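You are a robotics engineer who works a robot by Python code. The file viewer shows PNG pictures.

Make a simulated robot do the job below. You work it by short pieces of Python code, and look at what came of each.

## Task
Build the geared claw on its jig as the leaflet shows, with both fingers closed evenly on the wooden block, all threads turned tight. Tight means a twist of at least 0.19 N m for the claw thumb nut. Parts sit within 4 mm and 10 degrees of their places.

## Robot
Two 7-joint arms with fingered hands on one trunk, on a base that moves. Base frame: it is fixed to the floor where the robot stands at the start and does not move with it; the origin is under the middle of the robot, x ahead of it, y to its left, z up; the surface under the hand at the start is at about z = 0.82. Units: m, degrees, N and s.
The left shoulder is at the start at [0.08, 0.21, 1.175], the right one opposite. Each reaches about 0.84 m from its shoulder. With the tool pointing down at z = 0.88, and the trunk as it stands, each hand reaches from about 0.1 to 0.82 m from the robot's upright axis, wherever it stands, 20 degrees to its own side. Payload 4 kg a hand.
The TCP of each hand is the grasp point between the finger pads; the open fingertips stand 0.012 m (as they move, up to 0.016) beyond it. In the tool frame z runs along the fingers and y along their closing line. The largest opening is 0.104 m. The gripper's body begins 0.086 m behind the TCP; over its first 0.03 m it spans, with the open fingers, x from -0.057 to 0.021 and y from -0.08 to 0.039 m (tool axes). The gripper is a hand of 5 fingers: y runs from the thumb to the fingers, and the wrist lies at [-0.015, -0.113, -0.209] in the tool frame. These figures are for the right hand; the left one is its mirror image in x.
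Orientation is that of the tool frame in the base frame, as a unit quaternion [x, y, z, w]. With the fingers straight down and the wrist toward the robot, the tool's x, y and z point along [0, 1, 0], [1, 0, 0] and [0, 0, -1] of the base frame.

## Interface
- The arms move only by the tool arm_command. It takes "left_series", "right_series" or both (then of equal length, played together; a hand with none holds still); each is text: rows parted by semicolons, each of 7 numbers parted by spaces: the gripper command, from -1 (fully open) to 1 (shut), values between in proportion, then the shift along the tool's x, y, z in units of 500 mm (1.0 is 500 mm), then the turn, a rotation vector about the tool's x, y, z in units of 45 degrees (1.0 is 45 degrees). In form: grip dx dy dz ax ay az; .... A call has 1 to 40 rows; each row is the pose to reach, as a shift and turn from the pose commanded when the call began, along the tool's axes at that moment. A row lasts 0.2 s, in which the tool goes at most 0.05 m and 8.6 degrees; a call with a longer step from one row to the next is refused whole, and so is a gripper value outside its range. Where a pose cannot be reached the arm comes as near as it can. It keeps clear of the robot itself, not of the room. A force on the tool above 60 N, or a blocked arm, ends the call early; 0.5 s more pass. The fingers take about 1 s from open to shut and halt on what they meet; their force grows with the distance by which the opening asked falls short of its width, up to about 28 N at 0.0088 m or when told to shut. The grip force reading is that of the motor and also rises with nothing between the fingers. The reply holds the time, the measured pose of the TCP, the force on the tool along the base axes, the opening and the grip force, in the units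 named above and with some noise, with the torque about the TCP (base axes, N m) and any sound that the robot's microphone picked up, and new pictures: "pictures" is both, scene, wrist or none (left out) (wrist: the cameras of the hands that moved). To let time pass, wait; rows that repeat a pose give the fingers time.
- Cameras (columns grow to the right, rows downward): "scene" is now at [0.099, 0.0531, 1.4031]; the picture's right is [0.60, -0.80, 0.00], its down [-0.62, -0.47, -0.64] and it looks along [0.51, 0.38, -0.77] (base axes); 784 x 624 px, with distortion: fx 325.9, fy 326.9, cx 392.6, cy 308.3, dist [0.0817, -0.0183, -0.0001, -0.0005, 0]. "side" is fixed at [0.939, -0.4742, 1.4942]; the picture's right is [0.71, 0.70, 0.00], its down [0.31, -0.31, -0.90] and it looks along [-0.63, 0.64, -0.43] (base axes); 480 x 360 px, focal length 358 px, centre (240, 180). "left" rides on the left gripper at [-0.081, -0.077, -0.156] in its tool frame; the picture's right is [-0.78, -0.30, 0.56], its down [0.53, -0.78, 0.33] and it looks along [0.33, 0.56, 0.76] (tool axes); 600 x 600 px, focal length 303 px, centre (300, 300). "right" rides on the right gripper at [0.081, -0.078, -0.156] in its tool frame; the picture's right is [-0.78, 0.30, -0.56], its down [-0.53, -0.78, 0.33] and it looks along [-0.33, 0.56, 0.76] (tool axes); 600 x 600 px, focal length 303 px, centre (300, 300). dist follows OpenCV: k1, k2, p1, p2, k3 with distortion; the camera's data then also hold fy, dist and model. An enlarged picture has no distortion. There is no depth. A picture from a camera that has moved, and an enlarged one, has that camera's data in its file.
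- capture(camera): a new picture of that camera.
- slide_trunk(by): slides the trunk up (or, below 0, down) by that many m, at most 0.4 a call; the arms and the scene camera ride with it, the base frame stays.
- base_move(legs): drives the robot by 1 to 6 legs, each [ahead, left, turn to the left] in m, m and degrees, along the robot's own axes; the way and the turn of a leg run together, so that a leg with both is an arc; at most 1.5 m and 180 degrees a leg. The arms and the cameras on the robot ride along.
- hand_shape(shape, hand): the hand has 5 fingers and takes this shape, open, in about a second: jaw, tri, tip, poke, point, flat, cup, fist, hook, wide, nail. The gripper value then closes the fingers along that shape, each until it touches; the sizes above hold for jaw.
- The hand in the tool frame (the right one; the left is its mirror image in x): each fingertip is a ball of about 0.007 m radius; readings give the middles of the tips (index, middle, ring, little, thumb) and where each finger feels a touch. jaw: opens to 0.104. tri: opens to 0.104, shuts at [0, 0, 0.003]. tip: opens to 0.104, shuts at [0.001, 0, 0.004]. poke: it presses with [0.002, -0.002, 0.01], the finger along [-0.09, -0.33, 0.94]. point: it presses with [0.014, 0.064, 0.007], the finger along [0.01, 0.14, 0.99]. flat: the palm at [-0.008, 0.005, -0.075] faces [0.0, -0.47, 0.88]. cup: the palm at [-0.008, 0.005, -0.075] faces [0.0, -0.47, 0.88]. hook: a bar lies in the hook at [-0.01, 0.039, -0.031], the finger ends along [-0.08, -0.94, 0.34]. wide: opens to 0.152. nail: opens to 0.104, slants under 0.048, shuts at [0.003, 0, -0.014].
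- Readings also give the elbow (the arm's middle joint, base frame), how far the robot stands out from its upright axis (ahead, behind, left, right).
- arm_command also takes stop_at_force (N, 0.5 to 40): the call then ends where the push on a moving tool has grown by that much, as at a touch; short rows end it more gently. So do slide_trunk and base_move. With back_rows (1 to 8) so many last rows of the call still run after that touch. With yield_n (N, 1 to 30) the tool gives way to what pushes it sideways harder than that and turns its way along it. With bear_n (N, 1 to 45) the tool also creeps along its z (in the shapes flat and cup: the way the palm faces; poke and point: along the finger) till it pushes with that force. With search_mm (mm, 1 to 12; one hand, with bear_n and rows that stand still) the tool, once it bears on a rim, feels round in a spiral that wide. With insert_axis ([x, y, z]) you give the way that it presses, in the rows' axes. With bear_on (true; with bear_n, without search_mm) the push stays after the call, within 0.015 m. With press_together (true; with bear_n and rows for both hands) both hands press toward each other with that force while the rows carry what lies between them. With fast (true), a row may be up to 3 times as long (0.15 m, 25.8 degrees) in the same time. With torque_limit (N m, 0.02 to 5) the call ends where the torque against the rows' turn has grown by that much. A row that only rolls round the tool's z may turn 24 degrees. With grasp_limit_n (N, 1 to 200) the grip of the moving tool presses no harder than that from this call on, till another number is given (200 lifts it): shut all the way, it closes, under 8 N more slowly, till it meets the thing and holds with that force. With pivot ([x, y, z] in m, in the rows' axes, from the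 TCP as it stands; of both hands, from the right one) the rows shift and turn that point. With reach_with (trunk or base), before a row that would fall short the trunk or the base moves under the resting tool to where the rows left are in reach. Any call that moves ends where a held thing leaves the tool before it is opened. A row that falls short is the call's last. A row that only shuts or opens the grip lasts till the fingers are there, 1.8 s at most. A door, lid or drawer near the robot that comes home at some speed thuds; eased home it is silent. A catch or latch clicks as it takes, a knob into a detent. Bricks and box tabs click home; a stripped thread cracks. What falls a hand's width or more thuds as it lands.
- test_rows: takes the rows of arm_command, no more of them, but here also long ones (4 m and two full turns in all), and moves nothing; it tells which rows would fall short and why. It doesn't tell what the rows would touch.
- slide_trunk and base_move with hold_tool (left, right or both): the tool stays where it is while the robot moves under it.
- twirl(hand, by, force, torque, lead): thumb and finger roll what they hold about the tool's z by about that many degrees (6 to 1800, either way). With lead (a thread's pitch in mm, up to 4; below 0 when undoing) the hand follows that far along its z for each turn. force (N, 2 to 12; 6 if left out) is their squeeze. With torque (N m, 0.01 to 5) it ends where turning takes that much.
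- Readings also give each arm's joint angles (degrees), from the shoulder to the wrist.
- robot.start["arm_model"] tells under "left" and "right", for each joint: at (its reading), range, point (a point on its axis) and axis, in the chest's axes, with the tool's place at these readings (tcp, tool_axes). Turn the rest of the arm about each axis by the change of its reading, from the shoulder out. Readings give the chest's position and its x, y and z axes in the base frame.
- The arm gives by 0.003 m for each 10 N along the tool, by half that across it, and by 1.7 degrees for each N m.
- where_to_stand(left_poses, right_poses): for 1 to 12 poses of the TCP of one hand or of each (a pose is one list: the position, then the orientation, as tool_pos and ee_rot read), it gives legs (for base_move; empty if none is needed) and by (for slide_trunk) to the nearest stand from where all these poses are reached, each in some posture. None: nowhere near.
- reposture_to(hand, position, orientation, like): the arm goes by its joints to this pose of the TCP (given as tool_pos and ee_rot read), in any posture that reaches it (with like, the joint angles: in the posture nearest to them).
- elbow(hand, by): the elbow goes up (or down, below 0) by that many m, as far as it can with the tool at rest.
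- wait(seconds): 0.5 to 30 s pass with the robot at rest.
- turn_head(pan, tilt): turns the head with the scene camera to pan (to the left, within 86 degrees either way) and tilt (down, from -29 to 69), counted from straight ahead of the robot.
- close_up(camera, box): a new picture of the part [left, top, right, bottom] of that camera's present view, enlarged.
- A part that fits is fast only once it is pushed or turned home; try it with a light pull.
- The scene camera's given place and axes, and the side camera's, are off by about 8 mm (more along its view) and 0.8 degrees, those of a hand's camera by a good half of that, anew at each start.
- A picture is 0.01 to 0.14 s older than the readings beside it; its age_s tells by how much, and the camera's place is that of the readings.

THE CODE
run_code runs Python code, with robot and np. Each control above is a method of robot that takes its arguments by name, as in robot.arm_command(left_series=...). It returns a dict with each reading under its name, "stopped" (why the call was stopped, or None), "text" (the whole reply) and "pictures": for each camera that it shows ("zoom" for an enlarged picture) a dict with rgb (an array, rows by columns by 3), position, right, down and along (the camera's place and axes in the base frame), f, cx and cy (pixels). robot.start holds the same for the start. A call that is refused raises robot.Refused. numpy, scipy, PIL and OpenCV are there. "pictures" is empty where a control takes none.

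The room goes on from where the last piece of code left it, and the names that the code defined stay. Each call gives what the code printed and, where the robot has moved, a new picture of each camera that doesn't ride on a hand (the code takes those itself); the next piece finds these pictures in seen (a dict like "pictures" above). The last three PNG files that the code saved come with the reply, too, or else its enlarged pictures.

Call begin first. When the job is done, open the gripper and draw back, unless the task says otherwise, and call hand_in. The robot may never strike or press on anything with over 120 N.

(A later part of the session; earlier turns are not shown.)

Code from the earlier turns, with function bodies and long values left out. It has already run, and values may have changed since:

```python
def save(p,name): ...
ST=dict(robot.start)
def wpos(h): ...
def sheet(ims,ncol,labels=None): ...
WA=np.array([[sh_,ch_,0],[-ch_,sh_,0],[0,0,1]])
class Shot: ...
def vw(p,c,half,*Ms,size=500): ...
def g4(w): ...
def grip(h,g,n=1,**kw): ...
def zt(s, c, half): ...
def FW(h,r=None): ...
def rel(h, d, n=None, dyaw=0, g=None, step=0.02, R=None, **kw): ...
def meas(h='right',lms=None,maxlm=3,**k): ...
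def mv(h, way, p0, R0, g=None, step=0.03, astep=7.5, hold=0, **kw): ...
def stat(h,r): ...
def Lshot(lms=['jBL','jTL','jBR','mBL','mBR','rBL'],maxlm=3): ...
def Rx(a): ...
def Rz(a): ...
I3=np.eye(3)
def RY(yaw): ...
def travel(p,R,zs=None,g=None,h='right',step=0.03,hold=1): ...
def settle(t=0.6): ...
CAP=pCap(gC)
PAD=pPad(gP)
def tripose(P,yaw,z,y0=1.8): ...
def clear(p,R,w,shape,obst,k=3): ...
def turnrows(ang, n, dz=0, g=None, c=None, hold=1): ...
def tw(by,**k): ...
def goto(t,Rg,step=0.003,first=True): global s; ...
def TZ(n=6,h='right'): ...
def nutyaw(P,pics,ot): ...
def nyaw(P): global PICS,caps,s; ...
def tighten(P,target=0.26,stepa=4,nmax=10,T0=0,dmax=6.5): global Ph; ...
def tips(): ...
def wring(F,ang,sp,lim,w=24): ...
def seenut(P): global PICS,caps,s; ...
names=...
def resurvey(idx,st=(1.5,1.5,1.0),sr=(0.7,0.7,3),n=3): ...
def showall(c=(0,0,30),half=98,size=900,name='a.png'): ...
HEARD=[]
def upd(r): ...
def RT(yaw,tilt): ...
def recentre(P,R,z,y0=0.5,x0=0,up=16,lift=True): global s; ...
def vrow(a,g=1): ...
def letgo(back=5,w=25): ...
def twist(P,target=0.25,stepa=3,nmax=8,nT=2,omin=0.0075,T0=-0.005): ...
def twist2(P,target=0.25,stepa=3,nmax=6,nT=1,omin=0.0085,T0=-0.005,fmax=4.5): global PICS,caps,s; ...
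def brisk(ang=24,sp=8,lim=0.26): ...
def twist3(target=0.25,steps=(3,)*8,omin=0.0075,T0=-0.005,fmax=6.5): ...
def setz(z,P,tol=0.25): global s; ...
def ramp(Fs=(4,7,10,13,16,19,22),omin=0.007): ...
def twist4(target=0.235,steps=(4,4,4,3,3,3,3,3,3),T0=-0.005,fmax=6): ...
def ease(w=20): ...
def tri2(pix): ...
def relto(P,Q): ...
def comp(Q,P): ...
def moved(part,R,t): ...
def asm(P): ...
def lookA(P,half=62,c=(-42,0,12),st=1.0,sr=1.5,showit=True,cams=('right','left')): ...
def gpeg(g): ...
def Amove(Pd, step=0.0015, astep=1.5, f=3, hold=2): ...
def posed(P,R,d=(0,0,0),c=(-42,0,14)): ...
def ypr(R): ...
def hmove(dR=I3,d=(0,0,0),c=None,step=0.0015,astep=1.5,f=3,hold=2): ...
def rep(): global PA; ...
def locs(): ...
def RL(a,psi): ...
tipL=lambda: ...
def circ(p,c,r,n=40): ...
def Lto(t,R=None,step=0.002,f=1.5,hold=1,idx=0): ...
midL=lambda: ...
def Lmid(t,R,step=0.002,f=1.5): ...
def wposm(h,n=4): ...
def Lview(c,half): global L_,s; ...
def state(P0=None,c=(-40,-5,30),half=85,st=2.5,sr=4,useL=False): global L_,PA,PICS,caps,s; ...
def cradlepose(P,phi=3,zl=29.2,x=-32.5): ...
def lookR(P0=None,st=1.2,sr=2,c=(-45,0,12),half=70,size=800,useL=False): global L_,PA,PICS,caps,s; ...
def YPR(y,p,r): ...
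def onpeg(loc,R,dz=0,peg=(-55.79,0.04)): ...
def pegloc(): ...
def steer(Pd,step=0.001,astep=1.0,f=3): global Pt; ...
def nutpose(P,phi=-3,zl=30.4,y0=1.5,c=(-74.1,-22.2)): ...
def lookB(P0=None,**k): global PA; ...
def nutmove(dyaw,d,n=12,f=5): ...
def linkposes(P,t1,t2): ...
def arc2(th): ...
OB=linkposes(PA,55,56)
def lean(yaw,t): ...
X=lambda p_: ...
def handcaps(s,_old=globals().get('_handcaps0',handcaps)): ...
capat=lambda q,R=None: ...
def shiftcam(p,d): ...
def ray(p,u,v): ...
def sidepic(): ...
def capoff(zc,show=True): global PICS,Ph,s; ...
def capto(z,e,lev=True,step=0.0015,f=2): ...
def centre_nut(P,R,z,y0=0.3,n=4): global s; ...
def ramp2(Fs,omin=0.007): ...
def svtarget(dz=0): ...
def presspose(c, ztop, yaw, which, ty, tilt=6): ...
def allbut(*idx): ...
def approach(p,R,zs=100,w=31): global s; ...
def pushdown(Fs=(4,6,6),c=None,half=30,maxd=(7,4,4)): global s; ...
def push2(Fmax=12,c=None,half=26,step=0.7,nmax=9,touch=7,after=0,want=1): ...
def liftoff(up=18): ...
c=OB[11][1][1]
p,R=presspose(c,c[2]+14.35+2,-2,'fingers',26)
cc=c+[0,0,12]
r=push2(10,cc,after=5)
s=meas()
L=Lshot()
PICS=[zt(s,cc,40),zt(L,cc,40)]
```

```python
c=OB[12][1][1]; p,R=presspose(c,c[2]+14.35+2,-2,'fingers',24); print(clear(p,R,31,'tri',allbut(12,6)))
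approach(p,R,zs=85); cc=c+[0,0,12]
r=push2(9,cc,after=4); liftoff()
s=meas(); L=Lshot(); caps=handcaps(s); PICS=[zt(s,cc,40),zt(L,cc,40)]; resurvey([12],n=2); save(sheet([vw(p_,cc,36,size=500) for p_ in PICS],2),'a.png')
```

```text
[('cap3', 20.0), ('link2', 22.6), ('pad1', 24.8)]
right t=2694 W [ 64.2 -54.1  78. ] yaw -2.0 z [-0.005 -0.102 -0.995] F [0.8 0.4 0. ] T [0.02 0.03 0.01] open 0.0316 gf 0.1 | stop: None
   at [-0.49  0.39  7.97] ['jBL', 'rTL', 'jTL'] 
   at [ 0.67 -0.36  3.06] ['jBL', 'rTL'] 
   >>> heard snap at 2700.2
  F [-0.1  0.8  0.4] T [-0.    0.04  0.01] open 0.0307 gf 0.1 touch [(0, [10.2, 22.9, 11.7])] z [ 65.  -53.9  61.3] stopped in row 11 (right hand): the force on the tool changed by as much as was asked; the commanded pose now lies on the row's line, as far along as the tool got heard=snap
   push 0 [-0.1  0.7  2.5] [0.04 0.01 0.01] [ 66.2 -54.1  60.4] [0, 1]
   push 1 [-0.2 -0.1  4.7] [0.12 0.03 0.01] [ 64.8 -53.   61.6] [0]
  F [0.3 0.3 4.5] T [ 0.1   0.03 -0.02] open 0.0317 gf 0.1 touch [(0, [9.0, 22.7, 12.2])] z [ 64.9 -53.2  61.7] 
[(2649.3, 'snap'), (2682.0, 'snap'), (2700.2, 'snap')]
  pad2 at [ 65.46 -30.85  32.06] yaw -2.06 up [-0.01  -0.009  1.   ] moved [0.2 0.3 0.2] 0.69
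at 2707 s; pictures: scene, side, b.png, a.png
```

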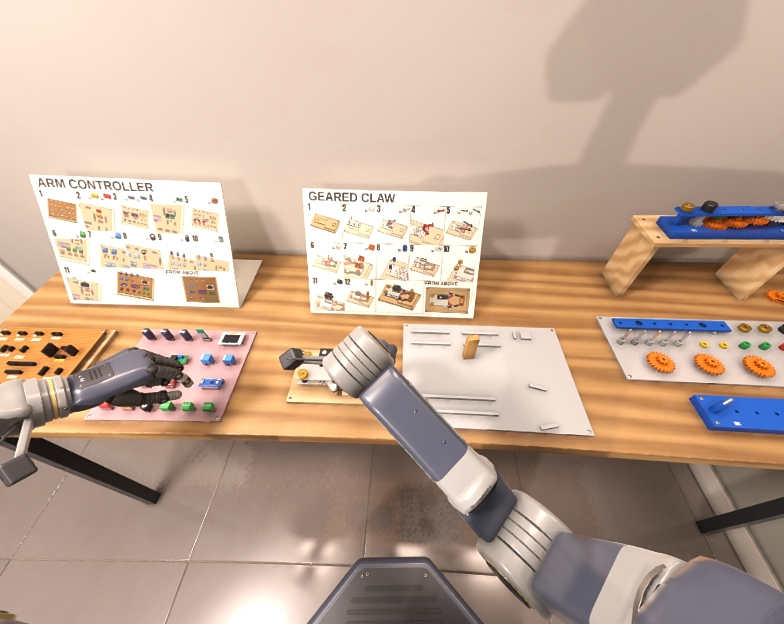

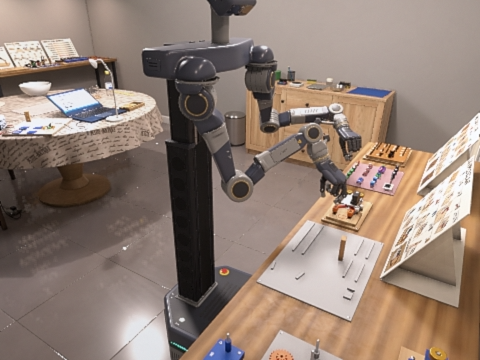

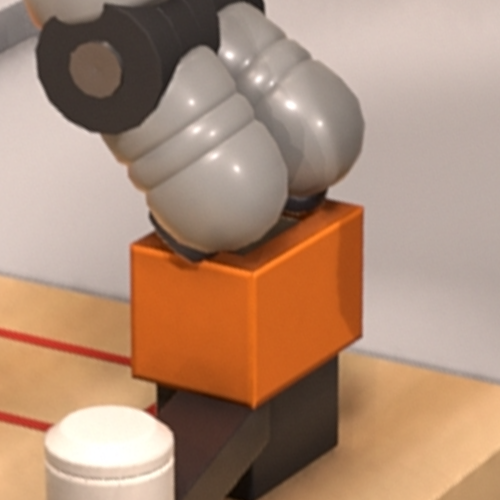

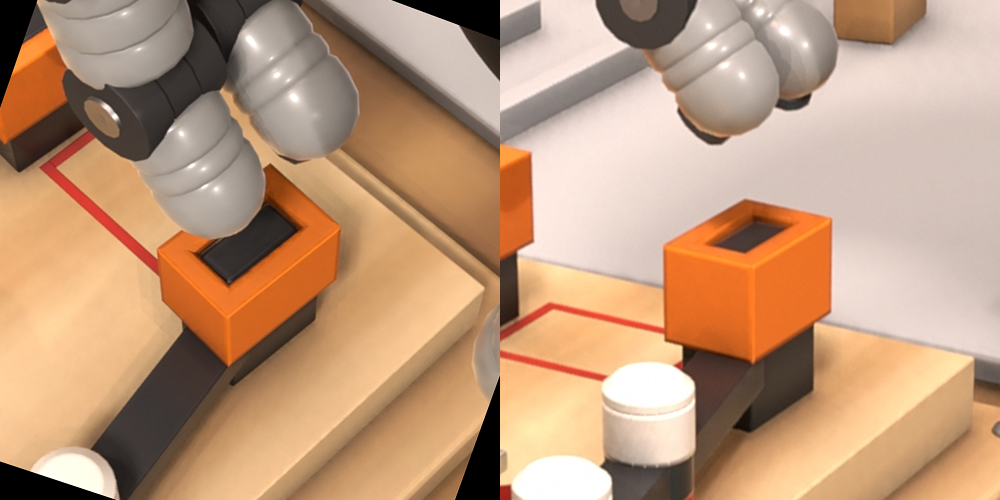

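```python
r=rel('right',[0,0,35],step=0.01,hold=1); travel([10,-2,112],RY(0),g=g4(69)); r=grip('right',g4(69),3); settle(0.6)
s=meas(); L=Lshot(); caps=handcaps(s); PICS=[zt(s,[0,0,36],70),zt(L,[0,0,36],70)]
resurvey([8,10,18],n=2)
T_=[]
for i in range(4): r=settle(0.5); T_.append(tips())
T_=np.mean(T_,0); print(T_.round(1),ST['right_opening'])
c2=OB[8][1][1]; c4=OB[10][1][1]
ti=T_[0]+[0.5,1.5,0]; tt=T_[2]+[1.5,-2.5,0]
print('cap distance',np.linalg.norm((c2-c4)[:2]).round(1),'tip distance',np.linalg.norm((ti-tt)[:2]).round(1))
def bothpose(ti,tt):
    d=RY(0)@(ti-tt); e=c2-c4; yaw=np.degrees(np.arctan2(e[1],e[0])-np.arctan2(d[1],d[0])); R=RY(yaw)
    return np.r_[((c2+c4)/2-R@(ti+tt)/2)[:2],(c2[2]+c4[2])/2+9.5+12.0],R,yaw
p,R,yaw=bothpose(ti,tt); print(p.round(1),round(yaw,1),clear(p,R,69,'tri',allbut(8,10,1,2),4))
```

```text
right t=2709 W [ 11.2  -0.9 111.9] yaw -0.3 z [ 0.004  0.001 -1.   ] F [ 0.2 -0.7 -1.2] T [0.   0.   0.01] open 0.0692 gf 0.1 | stop: None
  cap2 at [-3.89 43.05 32.82] yaw -2.52 up [-0.009  0.013  1.   ] moved [-0.1  0.5  0.1] 0.51
  cap4 at [ -6.61 -45.43  32.2 ] yaw -1.06 up [-0.034 -0.01   0.999] moved [-0.1 -0.1 -0. ] 0.57
 servo at [-31.82  14.02  37.23] yaw -0.56 up [0.003 0.006 1.   ] moved [-0.6  0.   0.2] 0.58
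[[  8.7  41.4   3.4]
 [ -8.4  41.2   4.6]
 [  0.6 -42.9   3.1]] 0.0692
cap distance 88.5 tip distance 88.6
[ 0.5 -0.6 54. ] -6.4 [('cap1', 1.0), ('link1', 4.7), ('top', 6.2), ('fin1', 9.5)]
at 2713 s; pictures: scene, side, 8664_zoom.png, 8665_zoom.png, 8666_zoom.png
```

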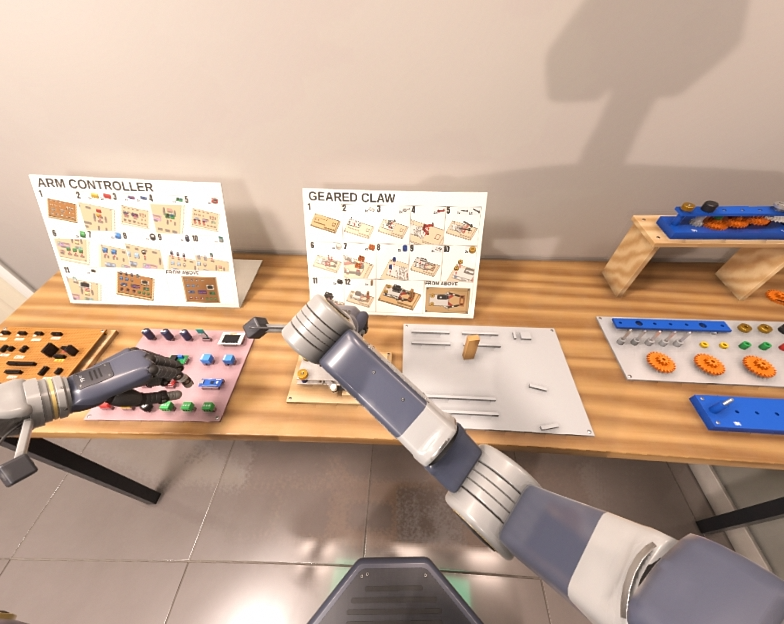

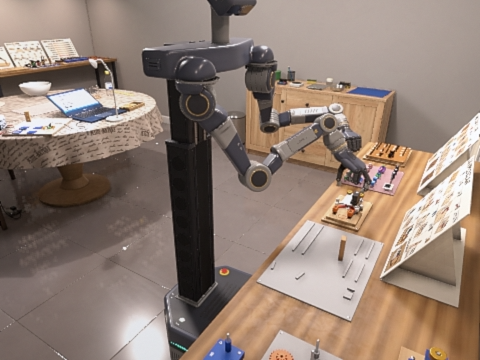

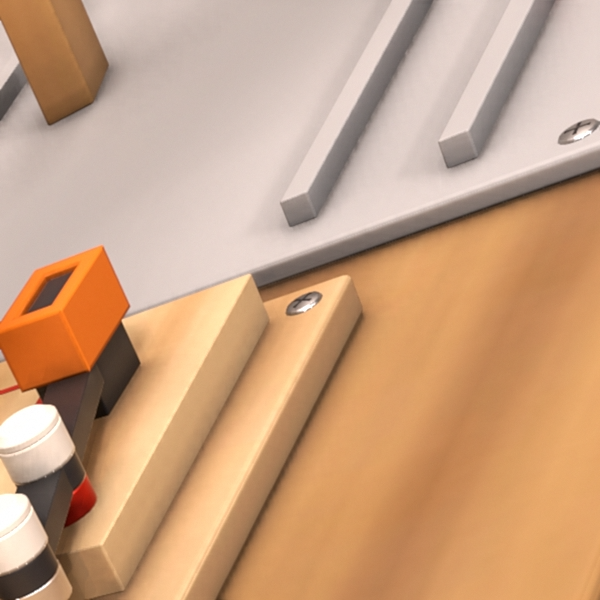

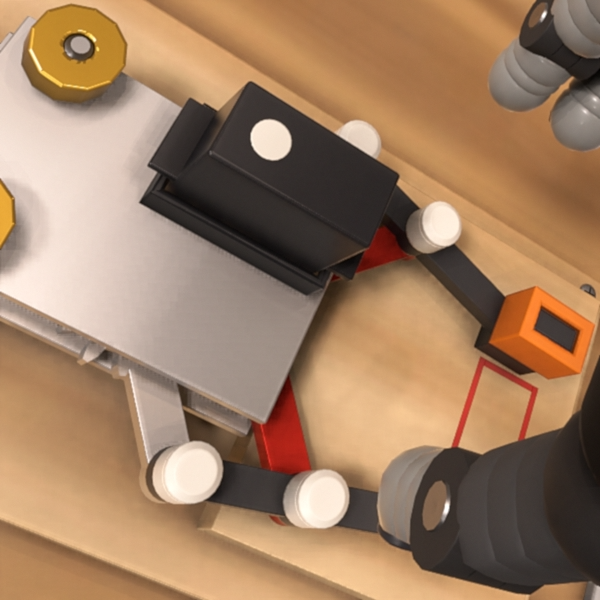

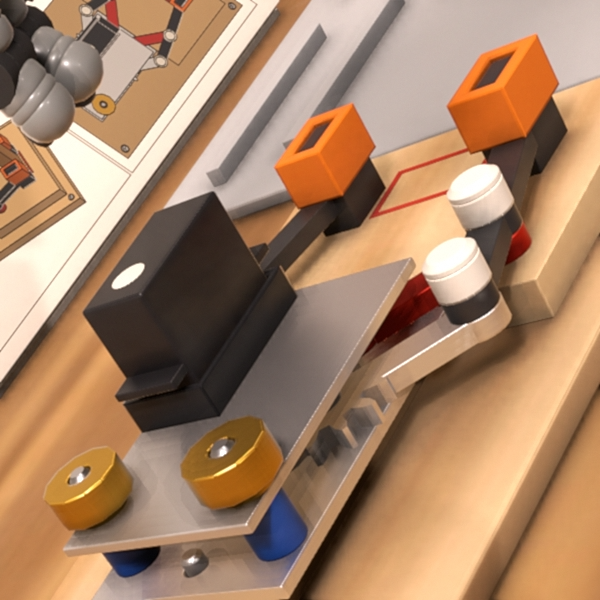

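```python
ti=T_[1]+[-1.0,1.0,0]
p,R,yaw=bothpose(ti,tt); print(p.round(1),round(yaw,1),clear(p,R,69,'tri',allbut(8,10,1,2),4))
approach(p+[0,0,1.5],R,zs=100,w=69)
s=meas(); L=Lshot(); S=Shot('scene',maxlm=3,verbose=False,near=c2)
save(sheet([vw(zt(S_,c+[0,0,10],26),c+[0,0,10],24,size=450) for c in (c4,c2) for S_ in (s,L)],4),'a.png')
save(sheet([vw(zt(S_,[0,0,50],75),[0,0,50],72,size=700) for S_ in (s,L)],2),'b.png')
print([ (s.p+s.Rt@t).round(1) for t in T_],c2,c4)
```

```text
[-9.  0. 54.] 5.7 [('top', 6.2), ('fin1', 9.5), ('link2', 9.6), ('fin2', 10.0)]
right t=2715 W [-8.   0.3 68.1] yaw 5.9 z [ 0.     0.003 -1.   ] F [-0.2 -1.4  0. ] T [-0.01 -0.01 -0.02] open 0.0692 gf 0.0 | stop: None
   at [-0.8   0.14  6.79] ['jBL', 'jTL', 'jBR'] 
   at [0.23 0.07 2.69] ['jBL', 'jTL', 'jBR'] 
[array([-21.3,  40.5,  54.6]), array([-4.3, 41.9, 53.3]), array([ -5.4, -42.7,  55.4])] [-3.8889 43.0476 32.8227] [ -6.6107 -45.4273  32.1956]
at 2719 s; pictures: scene, side, a.png, b.png
```

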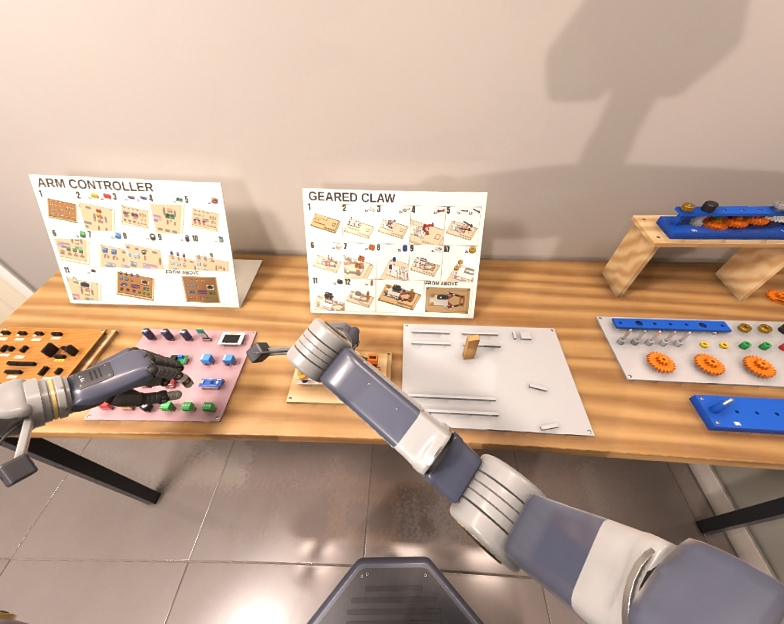

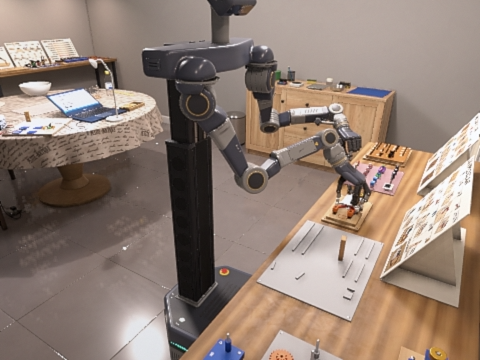

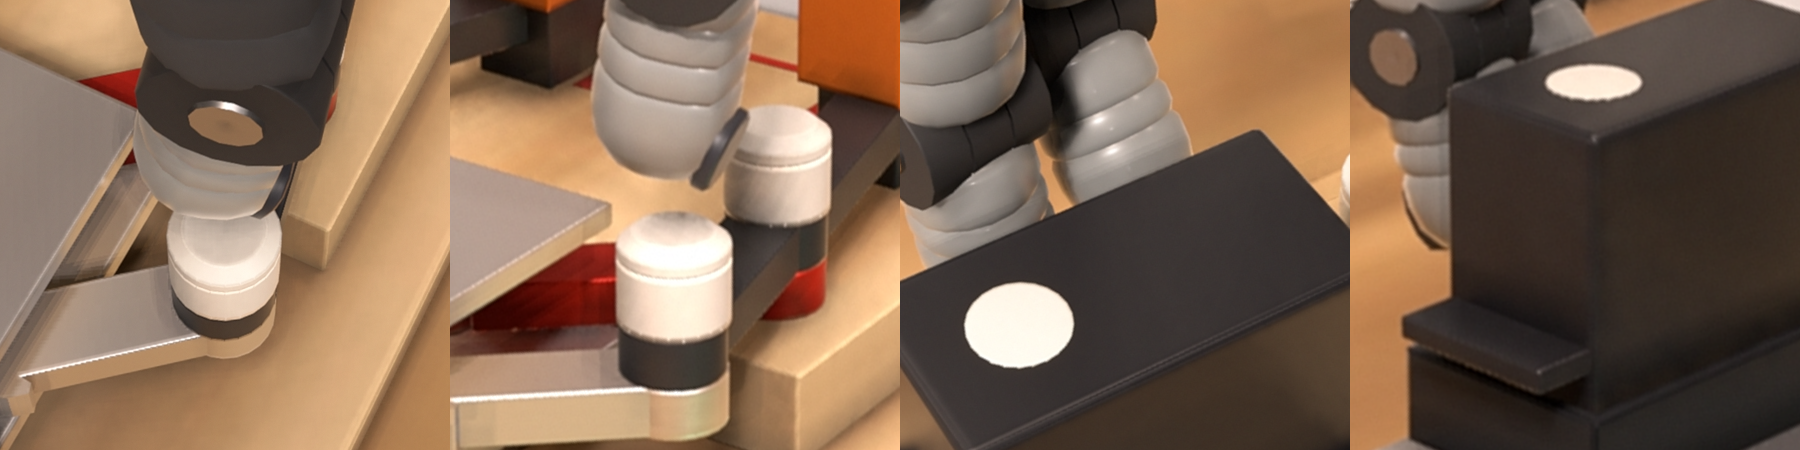

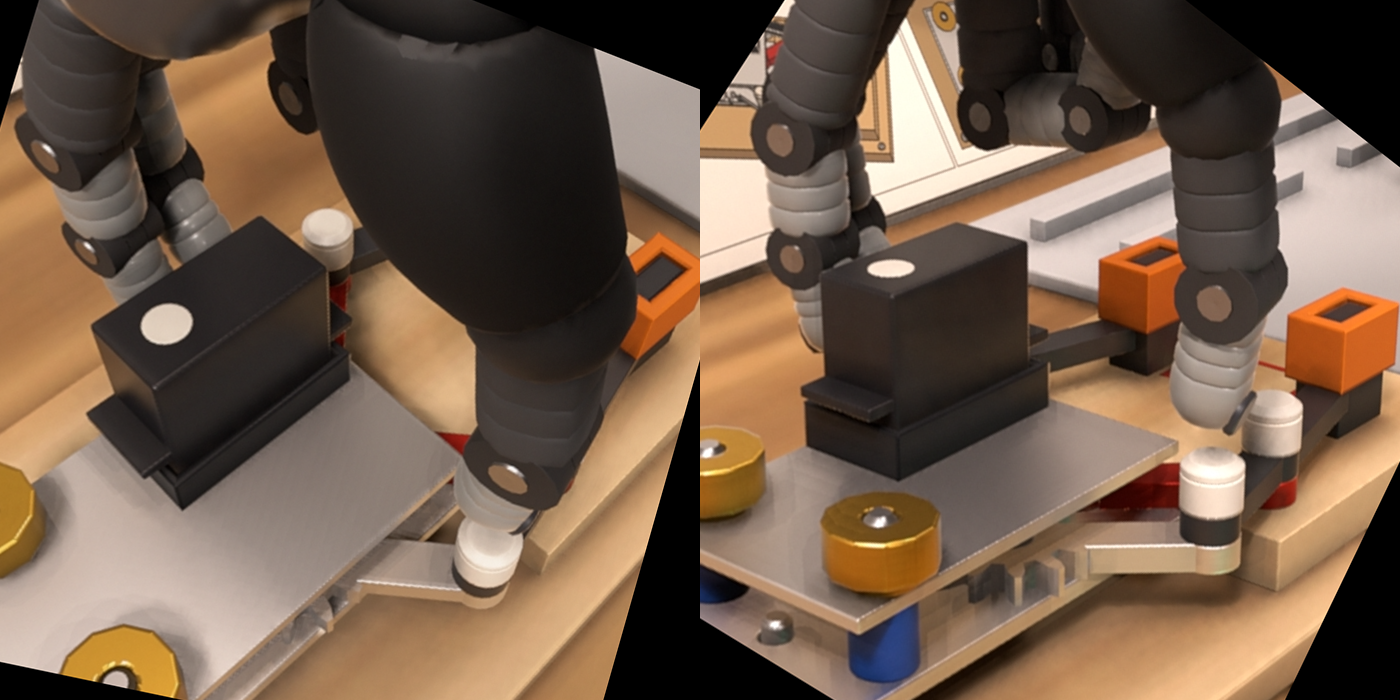

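```python
R2=R@Rx(1.2)
if (R2@np.array([0,1,0]))[2]<0: R2=R@Rx(-1.2)
r=mv('right',[(np.r_[p[:2]+[0,0.4],s.p[2]-1],R2)],s.p,s.Rt,step=0.001,astep=1,hold=2); settle(0.5); s=meas(); print(s.p.round(2),s.Rt[:,1].round(3))
r=push2(9,c4+[0,0,8],half=40,after=5,want=2,touch=6.5); liftoff(up=40)
s=meas(); L=Lshot(); caps=handcaps(s); PICS=[zt(s,[0,0,36],95),zt(L,[0,0,36],95)]
resurvey([0,15,7,8,9,10,11,12,18],n=2); showall(size=750)
```

```text
[-10.08   0.49  56.83] [-0.101  0.995  0.023]
  F [ 0.4  0.8 -0.6] T [ 0.01 -0.04  0.02] open 0.0687 gf 0.0 touch [(4, [3.1, -46.5, 10.6])] z [-10.    2.1  54.7] stopped in row 9 (right hand): the force on the tool changed by as much as was asked; the commanded pose now lies on the row's line, as far along as the tool got
   push 0 [ 0.3 -0.1  1.2] [-0.05  0.02 -0.01] [-10.    1.9  54.4] [4]
   push 1 [-0.5  0.6  1.6] [-0.07  0.03  0.02] [-10.1   1.9  54.5] [4]
   push 2 [0.2 0.3 3.8] [-0.14  0.01 -0.02] [-10.6   2.1  53.3] [4]
   push 3 [ 0.2 -0.4  3.8] [-0.18 -0.03  0.  ] [-10.6   2.1  53.3] [4]
   push 4 [-0.2  0.4  5.8] [-0.27  0.   -0.02] [-10.9   2.1  53.4] [4]
   push 5 [ 0.1 -0.3  5. ] [-0.24 -0.07 -0.01] [-10.9   2.   52.9] [4]
   push 6 [ 0.2 -0.4  7.7] [-0.3  -0.01  0.02] [-11.4   1.2  53.2] [1, 4]
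   push 7 [ 0.3 -0.4  8.2] [-0.31 -0.02  0.02] [-10.8   0.2  52.2] [1, 4]
   >>> heard snap at 2731.0
   push 8 [ 0.7 -0.  10. ] [-0.32 -0.07  0.05] [-11.4   0.9  53.8] [1, 4]
  F [ 0.5 -0.4 10.5] T [-0.35 -0.06  0.  ] open 0.0695 gf 0.0 touch [(1, [-9.9, 42.7, 11.1]), (4, [1.1, -46.8, 11.3])] z [-11.4   0.8  53.8] 
[(2682.0, 'snap'), (2700.2, 'snap'), (2731.0, 'snap')]
  base at [-0.17  0.08 18.62] yaw -0.22 up [0.005 0.001 1.   ] moved [ 0.   0.9 -0. ] 0.54
   top at [ 0.17 -0.93 33.81] yaw -0.52 up [-0.001 -0.014  1.   ] moved [0.  1.  0.1] 0.43
  cap1 at [26.28 35.3  33.27] yaw -3.75 up [-0.029 -0.023  0.999] moved [-0.3  0.5  0. ] 0.37
  cap2 at [-3.44 44.34 31.17] yaw -6.19 up [0.02  0.065 0.998] moved [ 0.4  1.3 -1.7] 0.42
  cap3 at [ 22.84 -39.93  32.81] yaw 2.12 up [-0.041 -0.023  0.999] moved [-0.7 -0.4  0.5] 0.71
  cap4 at [ -6.42 -45.34  32.56] yaw -2.98 up [-0.031  0.001  1.   ] moved [0.2 0.1 0.4] 0.54
  pad1 at [67.37 23.16 32.15] yaw -3.84 up [-0.011 -0.013  1.   ] moved [-0.3  0.3  0.1] 0.33
  pad2 at [ 65.28 -30.77  32.12] yaw -1.94 up [-0.007 -0.014  1.   ] moved [-0.2  0.1  0.1] 0.61
 servo at [-31.72  14.34  37.08] yaw -0.22 up [ 0.    -0.001  1.   ] moved [ 0.1  0.3 -0.2] 0.51
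at 2736 s; pictures: scene, side, b.png, a.png
```

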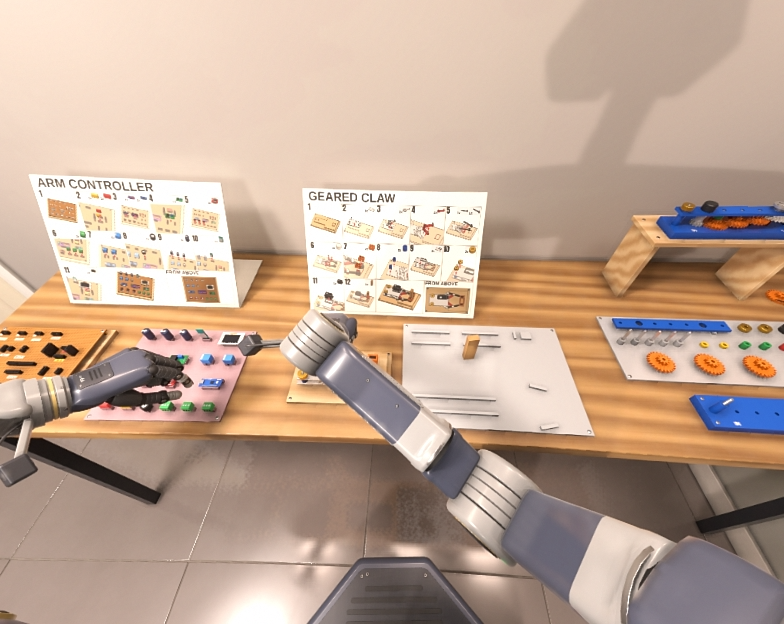

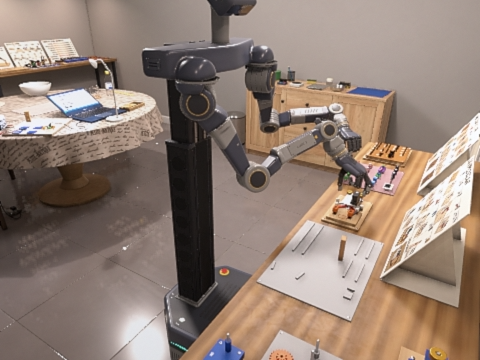

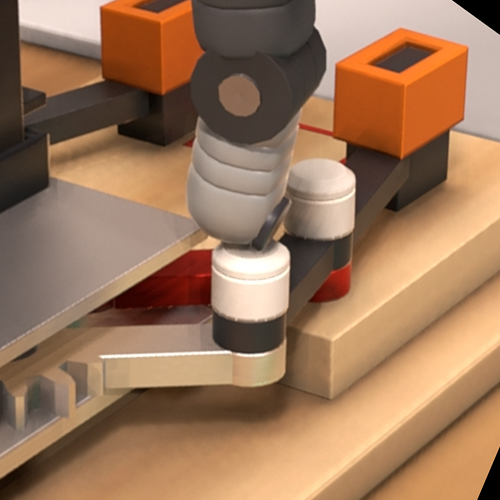

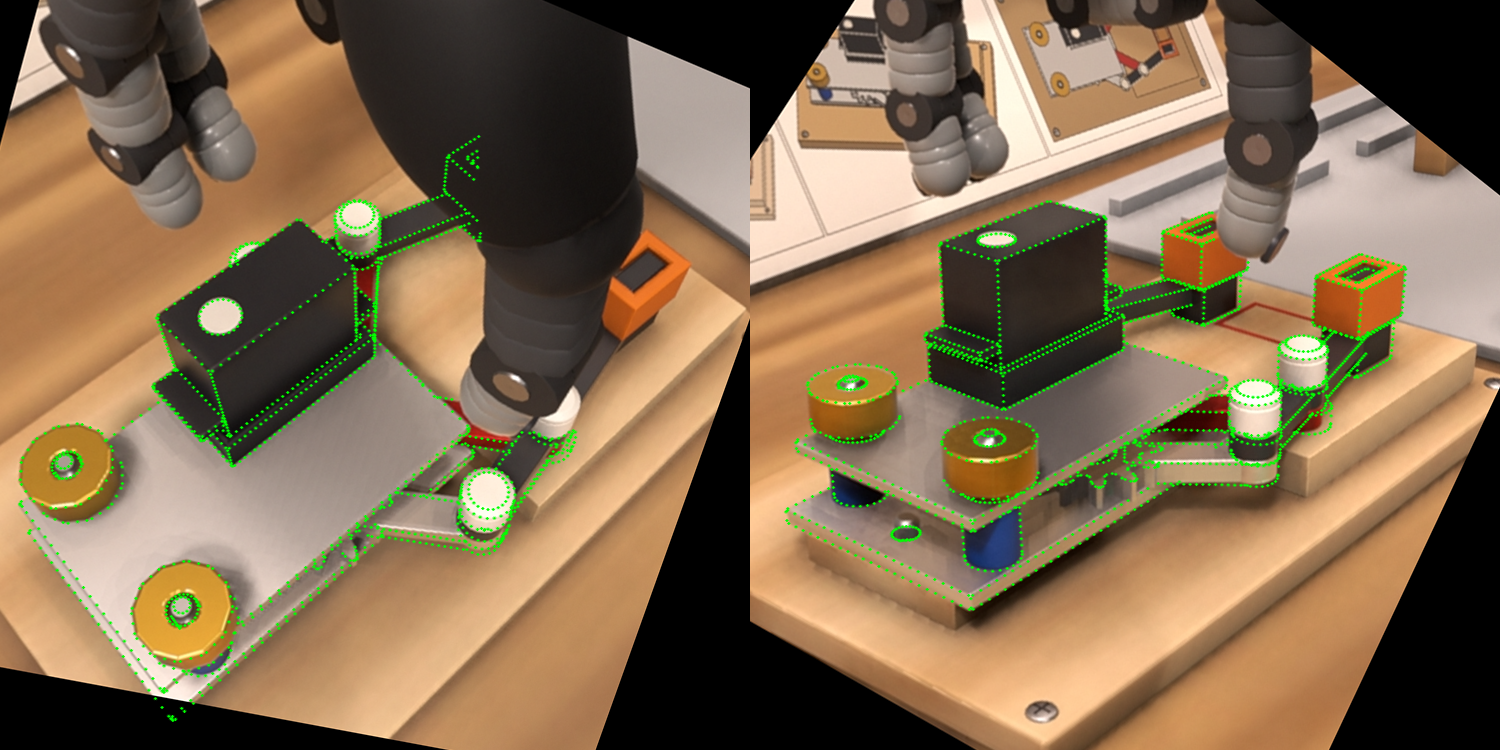

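```python
OB[8]=(CAP,(I3,np.r_[-3.7,43.6,32.8])); OB[11]=(PAD,(Rz(-1.7),np.array([67.5,23.0,32.05])))
c2=OB[8][1][1]; c4=OB[10][1][1]
p,R,yaw=bothpose(ti,tt); R2=R@Rx(0.5)
if (R2@np.array([0,1,0]))[2]>0: R2=R@Rx(-0.5)
approach(p+[0,0,1.0],R2,zs=None,w=69); print(s.Rt[:,1].round(3))
r=push2(11,c4+[0,0,8],half=40,after=20,want=2,touch=6.5); liftoff(up=45)
```

```text
right t=2737 W [-6.8  1.2 70.4] yaw 5.8 z [ 0.004 -0.01  -1.   ] F [-0.3 -0.4  0.2] T [-0.01  0.    0.  ] open 0.0698 gf 0.0 | stop: None
   at [0.44 0.09 6.67] ['jBL', 'jTL', 'jBR'] 
   at [0.49 0.01 3.7 ] ['jBL', 'jTL', 'jBR'] 
[-0.101  0.995 -0.01 ]
  F [0.3 0.1 0.8] T [0.07 0.02 0.  ] open 0.0699 gf 0.1 touch [(1, [-10.2, 42.8, 13.2])] z [-8.5  0.6 54.1] stopped in row 10 (right hand): the force on the tool changed by as much as was asked; the commanded pose now lies on the row's line, as far along as the tool got
   push 0 [0.2 0.2 1.4] [-0.03 -0.03  0.  ] [-9.1  1.4 54.9] [1]
   push 1 [ 0.2 -0.   2.2] [ 0.08 -0.01 -0.01] [-9.2  1.4 55.2] [1]
   push 2 [ 0.5 -0.1  3.7] [ 0.16 -0.05 -0.05] [-8.9  1.5 55.3] [1]
   push 3 [ 0.4 -0.1  4.4] [ 0.12 -0.05 -0.01] [-9.2  1.6 54.5] [1]
   push 4 [ 0.5 -0.5  5.6] [ 0.25 -0.04 -0.02] [-9.4  1.9 54.7] [1]
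   push 5 [ 0.4 -0.5  6.8] [ 0.19 -0.06 -0.02] [-8.8  2.1 54.4] [1, 4]
   push 6 [ 0.3 -0.7  7.8] [ 0.15 -0.04 -0.01] [-8.2  2.2 54. ] [1, 4]
   push 7 [ 1.  -1.3  8.6] [ 0.28 -0.05 -0.05] [-8.7  2.3 54.5] [1, 4]
   >>> heard snap at 2752.5
   push 8 [ 1.1 -1.9 11. ] [ 0.   -0.08 -0.04] [-8.2  2.5 54.1] [1, 4]
  F [ 1.2 -2.4 11. ] T [ 0.23 -0.06 -0.08] open 0.0693 gf 0.1 touch [(1, [-10.5, 40.5, 11.8]), (4, [4.7, -47.4, 10.3])] z [-8.4  2.5 54.5] 
[(2700.2, 'snap'), (2731.0, 'snap'), (2752.5, 'snap')]
at 2758 s; pictures: scene, side, b.png
```

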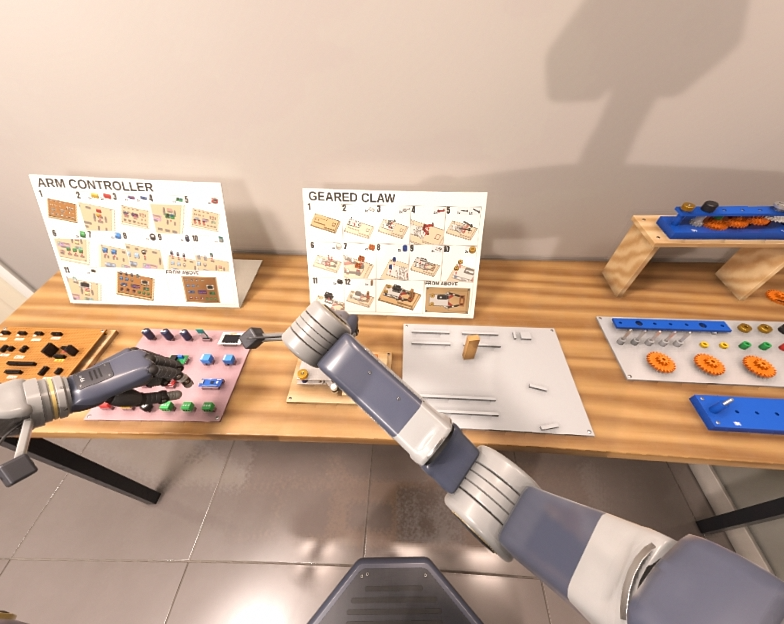

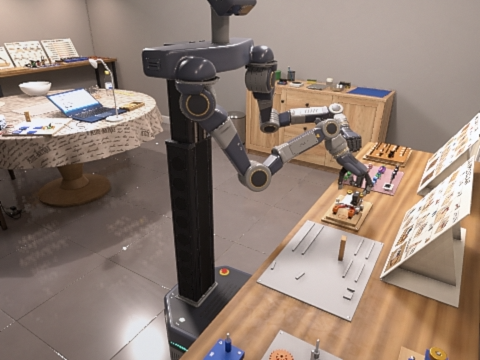

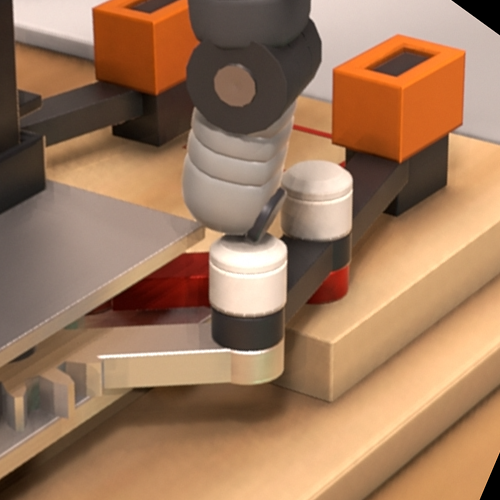

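```python
c=np.array([-47,-7,36.5]); 
for yaw in (0,10,20): 
    p,R=presspose(c,c[2]+2,yaw,'thumb',-25.5); print(yaw,clear(p,R,31,'tri',allbut(15)))
p,R=presspose(c,c[2]+2,5,'thumb',-25.5); cl=clear(p,R,31,'tri',allbut(15)); assert cl[0][1]>2.5,cl
approach(p,R,zs=105)
r=push2(14,c+[0,0,4],half=45,after=20,want=3,step=1.0,nmax=10); liftoff(up=45)
```

```text
0 [('servo', 1.4), ('nut1', 3.6), ('gear2', 4.0)]
10 [('nut1', 0.6), ('servo', 1.5), ('gear2', 4.3)]
20 [('nut1', -3.6), ('servo', 1.6), ('base', 2.9)]
Traceback (most recent call last):
  File "code424", line 4, in <module>
    p,R=presspose(c,c[2]+2,5,'thumb',-25.5); cl=clear(p,R,31,'tri',allbut(15)); assert cl[0][1]>2.5,cl
                                                                                       ^^^^^^^^^^^^
AssertionError: [('servo', 1.5), ('nut1', 2.3), ('gear2', 4.2)]
at 2758 s; pictures: none, as the robot has not moved
```

```python
best=[]
for w in (45,55):
  for u in (-45,-38,-30):
    for v in (-12,-16):
      for yaw in (-10,0,10):
        c=np.array([u,v,36.5]); p,R=presspose(c,c[2]+1.5,yaw,'thumb',-(w/2+10.5)); cl=clear(p,R,w,'tri',allbut(15,1,2,0)); best.append((cl[0][1],w,u,v,yaw,cl))
best.sort(key=lambda t:-t[0]); print(best[:4])
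_,w,u,v,yaw,cl=best[0]; c=np.array([u,v,36.5]); p,R=presspose(c,c[2]+1.5,yaw,'thumb',-(w/2+10.5)); assert cl[0][1]>4
approach(p,R,zs=105,w=w)
r=push2(14,c+[0,0,4],half=45,after=20,want=3,step=1.0,nmax=11); liftoff(up=50)
```

```text
[(4.4, 55, -45, -12, -10, [('servo', 4.4), ('cap2', 6.6), ('nut2', 7.9)]), (4.4, 55, -45, -16, -10, [('servo', 4.4), ('cap2', 6.6), ('nut2', 7.7)]), (4.4, 55, -38, -12, 0, [('servo', 4.4), ('cap2', 12.3), ('fin1', 13.6)]), (4.4, 55, -38, -16, 0, [('servo', 4.4), ('cap2', 12.3), ('fin1', 13.4)])]
right t=2761 W [-39.6  27.9  65.1] yaw -10.0 z [ 0.026  0.11  -0.994] F [ 0.5 -0.5  0.7] T [ 0.    0.   -0.03] open 0.0548 gf 0.0 | stop: None
   at [-0.05 -0.28  6.95] ['jBL', 'jTL', 'rBL'] 
   at [-0.27 -0.14  3.48] ['jBL', 'jTL', 'rBL'] 
  F [ 0.1 -0.   3.1] T [-0.11 -0.03 -0.03] open 0.0548 gf 0.0 touch [] z [-38.6  26.   52.7] 
   push 0 [-0.1 -0.4  7.4] [-0.18 -0.02  0.  ] [-39.2  25.9  52.5] [4]
   push 1 [-0.2 -0.8  9.3] [-0.19 -0.01  0.  ] [-38.9  25.3  52.1] [4]
   push 2 [-0.3 -0.8 10.9] [-0.25 -0.04  0.04] [-40.   24.7  51.8] [4]
   push 3 [-0.5 -0.6 12.1] [-0.29 -0.04 -0.01] [-40.   25.1  51.7] [4]
   push 4 [ 0.2 -0.9 13.8] [-0.29 -0.03 -0.03] [-40.4  24.6  51.6] [4]
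   push 5 [-0.1 -0.9 15.2] [-0.33 -0.06  0.06] [-40.8  25.6  51.9] [4]
  F [-0.  -1.3 15.1] T [-0.33 -0.06 -0.01] open 0.0549 gf 0.0 touch [(4, [4.5, -39.4, 10.5])] z [-40.8  25.6  51.9] 
[(2700.2, 'snap'), (2731.0, 'snap'), (2752.5, 'snap')]
at 2779 s; pictures: scene, side, b.png
```

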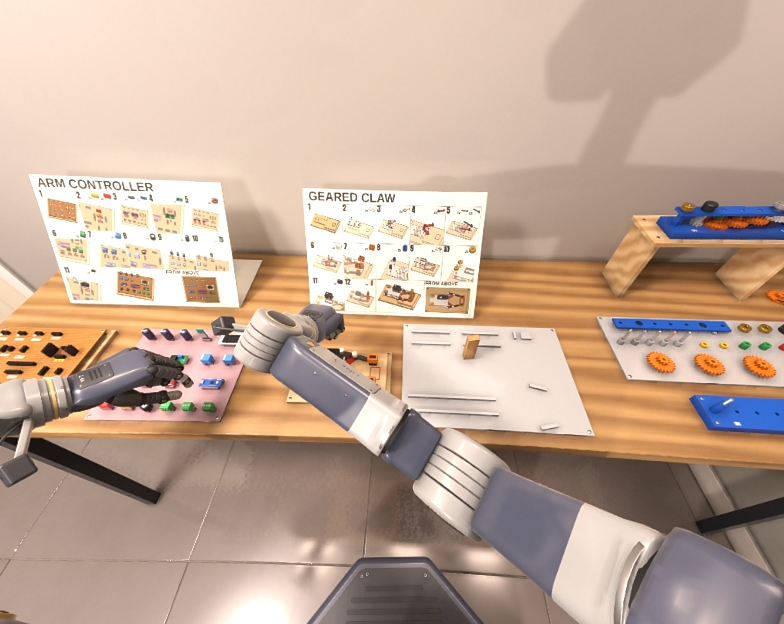

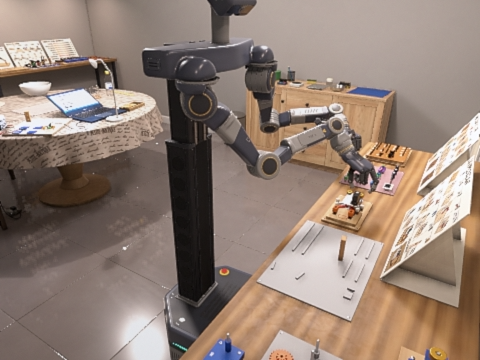

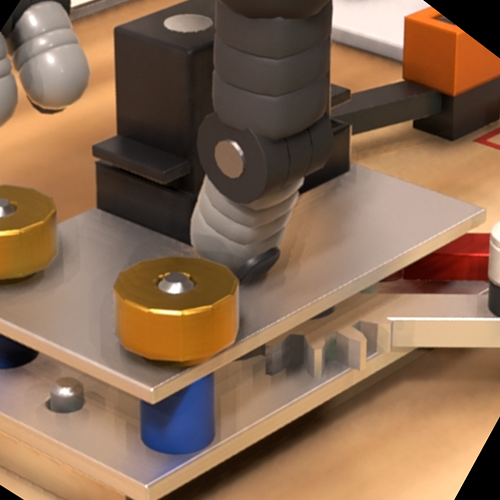

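```python
travel([35,10,112],RY(5),g=g4(22)); settle(0.6)
s=meas(); L=Lshot(); caps=handcaps(s); PICS=[zt(s,[20,-5,32],80),zt(L,[20,-5,32],80)]
resurvey([7,8,9,10,11,12],n=2)
for k in (7,9,10,8):
    P=(I3,OB[k][1][1]); out=[]
    for yaw in range(-40,100,10):
        pg,Rg=tripose(P,yaw,P[1][2]+12.0,2.0); out.append((min(clear(pg,Rg,20,'tri',allbut(k,1,2,3,4))[0][1],clear(pg,Rg,8,'tri',allbut(k,1,2,3,4))[0][1]),yaw))
    print(names[k],out)
```

```text
right t=2780 W [ 35.5   6.8 112.7] yaw 4.9 z [ 0.002  0.001 -1.   ] F [ 0.  -0.7 -0.2] T [0.05 0.01 0.  ] open 0.0204 gf 0.1 | stop: None
  cap1 at [25.88 36.21 33.34] yaw -3.95 up [-0.028 -0.02   0.999] moved [-0.4  0.9  0.1] 0.36
  cap2 at [-4.69 44.05 32.8 ] yaw 0.01 up [-0.  0.  1.] moved [-1.   0.4 -0. ] 0.44
  cap3 at [ 23.58 -38.98  32.38] yaw 2.17 up [-0.04  -0.02   0.999] moved [ 0.7  0.9 -0.4] 0.58
  cap4 at [ -6.04 -44.86  32.58] yaw -3.20 up [-0.031 -0.001  1.   ] moved [0.4 0.5 0. ] 0.58
  pad1 at [67.05 24.58 31.96] yaw -0.50 up [-0.007 -0.009  1.   ] moved [-0.5  1.6 -0.1] 0.58
  pad2 at [ 66.01 -30.4   31.94] yaw -1.72 up [-0.01  -0.008  1.   ] moved [ 0.7  0.4 -0.2] 0.66
cap1 [(-4.7, -40), (-1.6, -30), (0.4, -20), (2.0, -10), (1.3, 0), (0.9, 10), (0.9, 20), (-0.2, 30), (-1.4, 40), (-2.7, 50), (-2.9, 60), (-2.9, 70), (-2.5, 80), (-4.3, 90)]
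cap3 [(0.2, -40), (0.1, -30), (0.2, -20), (0.1, -10), (0.1, 0), (0.5, 10), (-1.6, 20), (-2.9, 30), (-3.4, 40), (-2.1, 50), (-3.9, 60), (-3.9, 70), (-3.7, 80), (-2.9, 90)]
cap4 [(-3.5, -40), (-3.5, -30), (-3.5, -20), (-3.5, -10), (-3.5, 0), (-3.5, 10), (-3.5, 20), (-3.5, 30), (-3.5, 40), (-3.5, 50), (-3.4, 60), (-3.3, 70), (-4.9, 80), (-5.4, 90)]
cap2 [(-14.5, -40), (-17.3, -30), (-19.3, -20), (-18.3, -10), (-12.9, 0), (-10.3, 10), (-8.6, 20), (-5.9, 30), (-3.8, 40), (-2.5, 50), (-2.9, 60), (-4.4, 70), (-4.8, 80), (-4.9, 90)]
at 2781 s; pictures: scene, side, 8837_zoom.png, 8838_zoom.png, 8839_zoom.png
```

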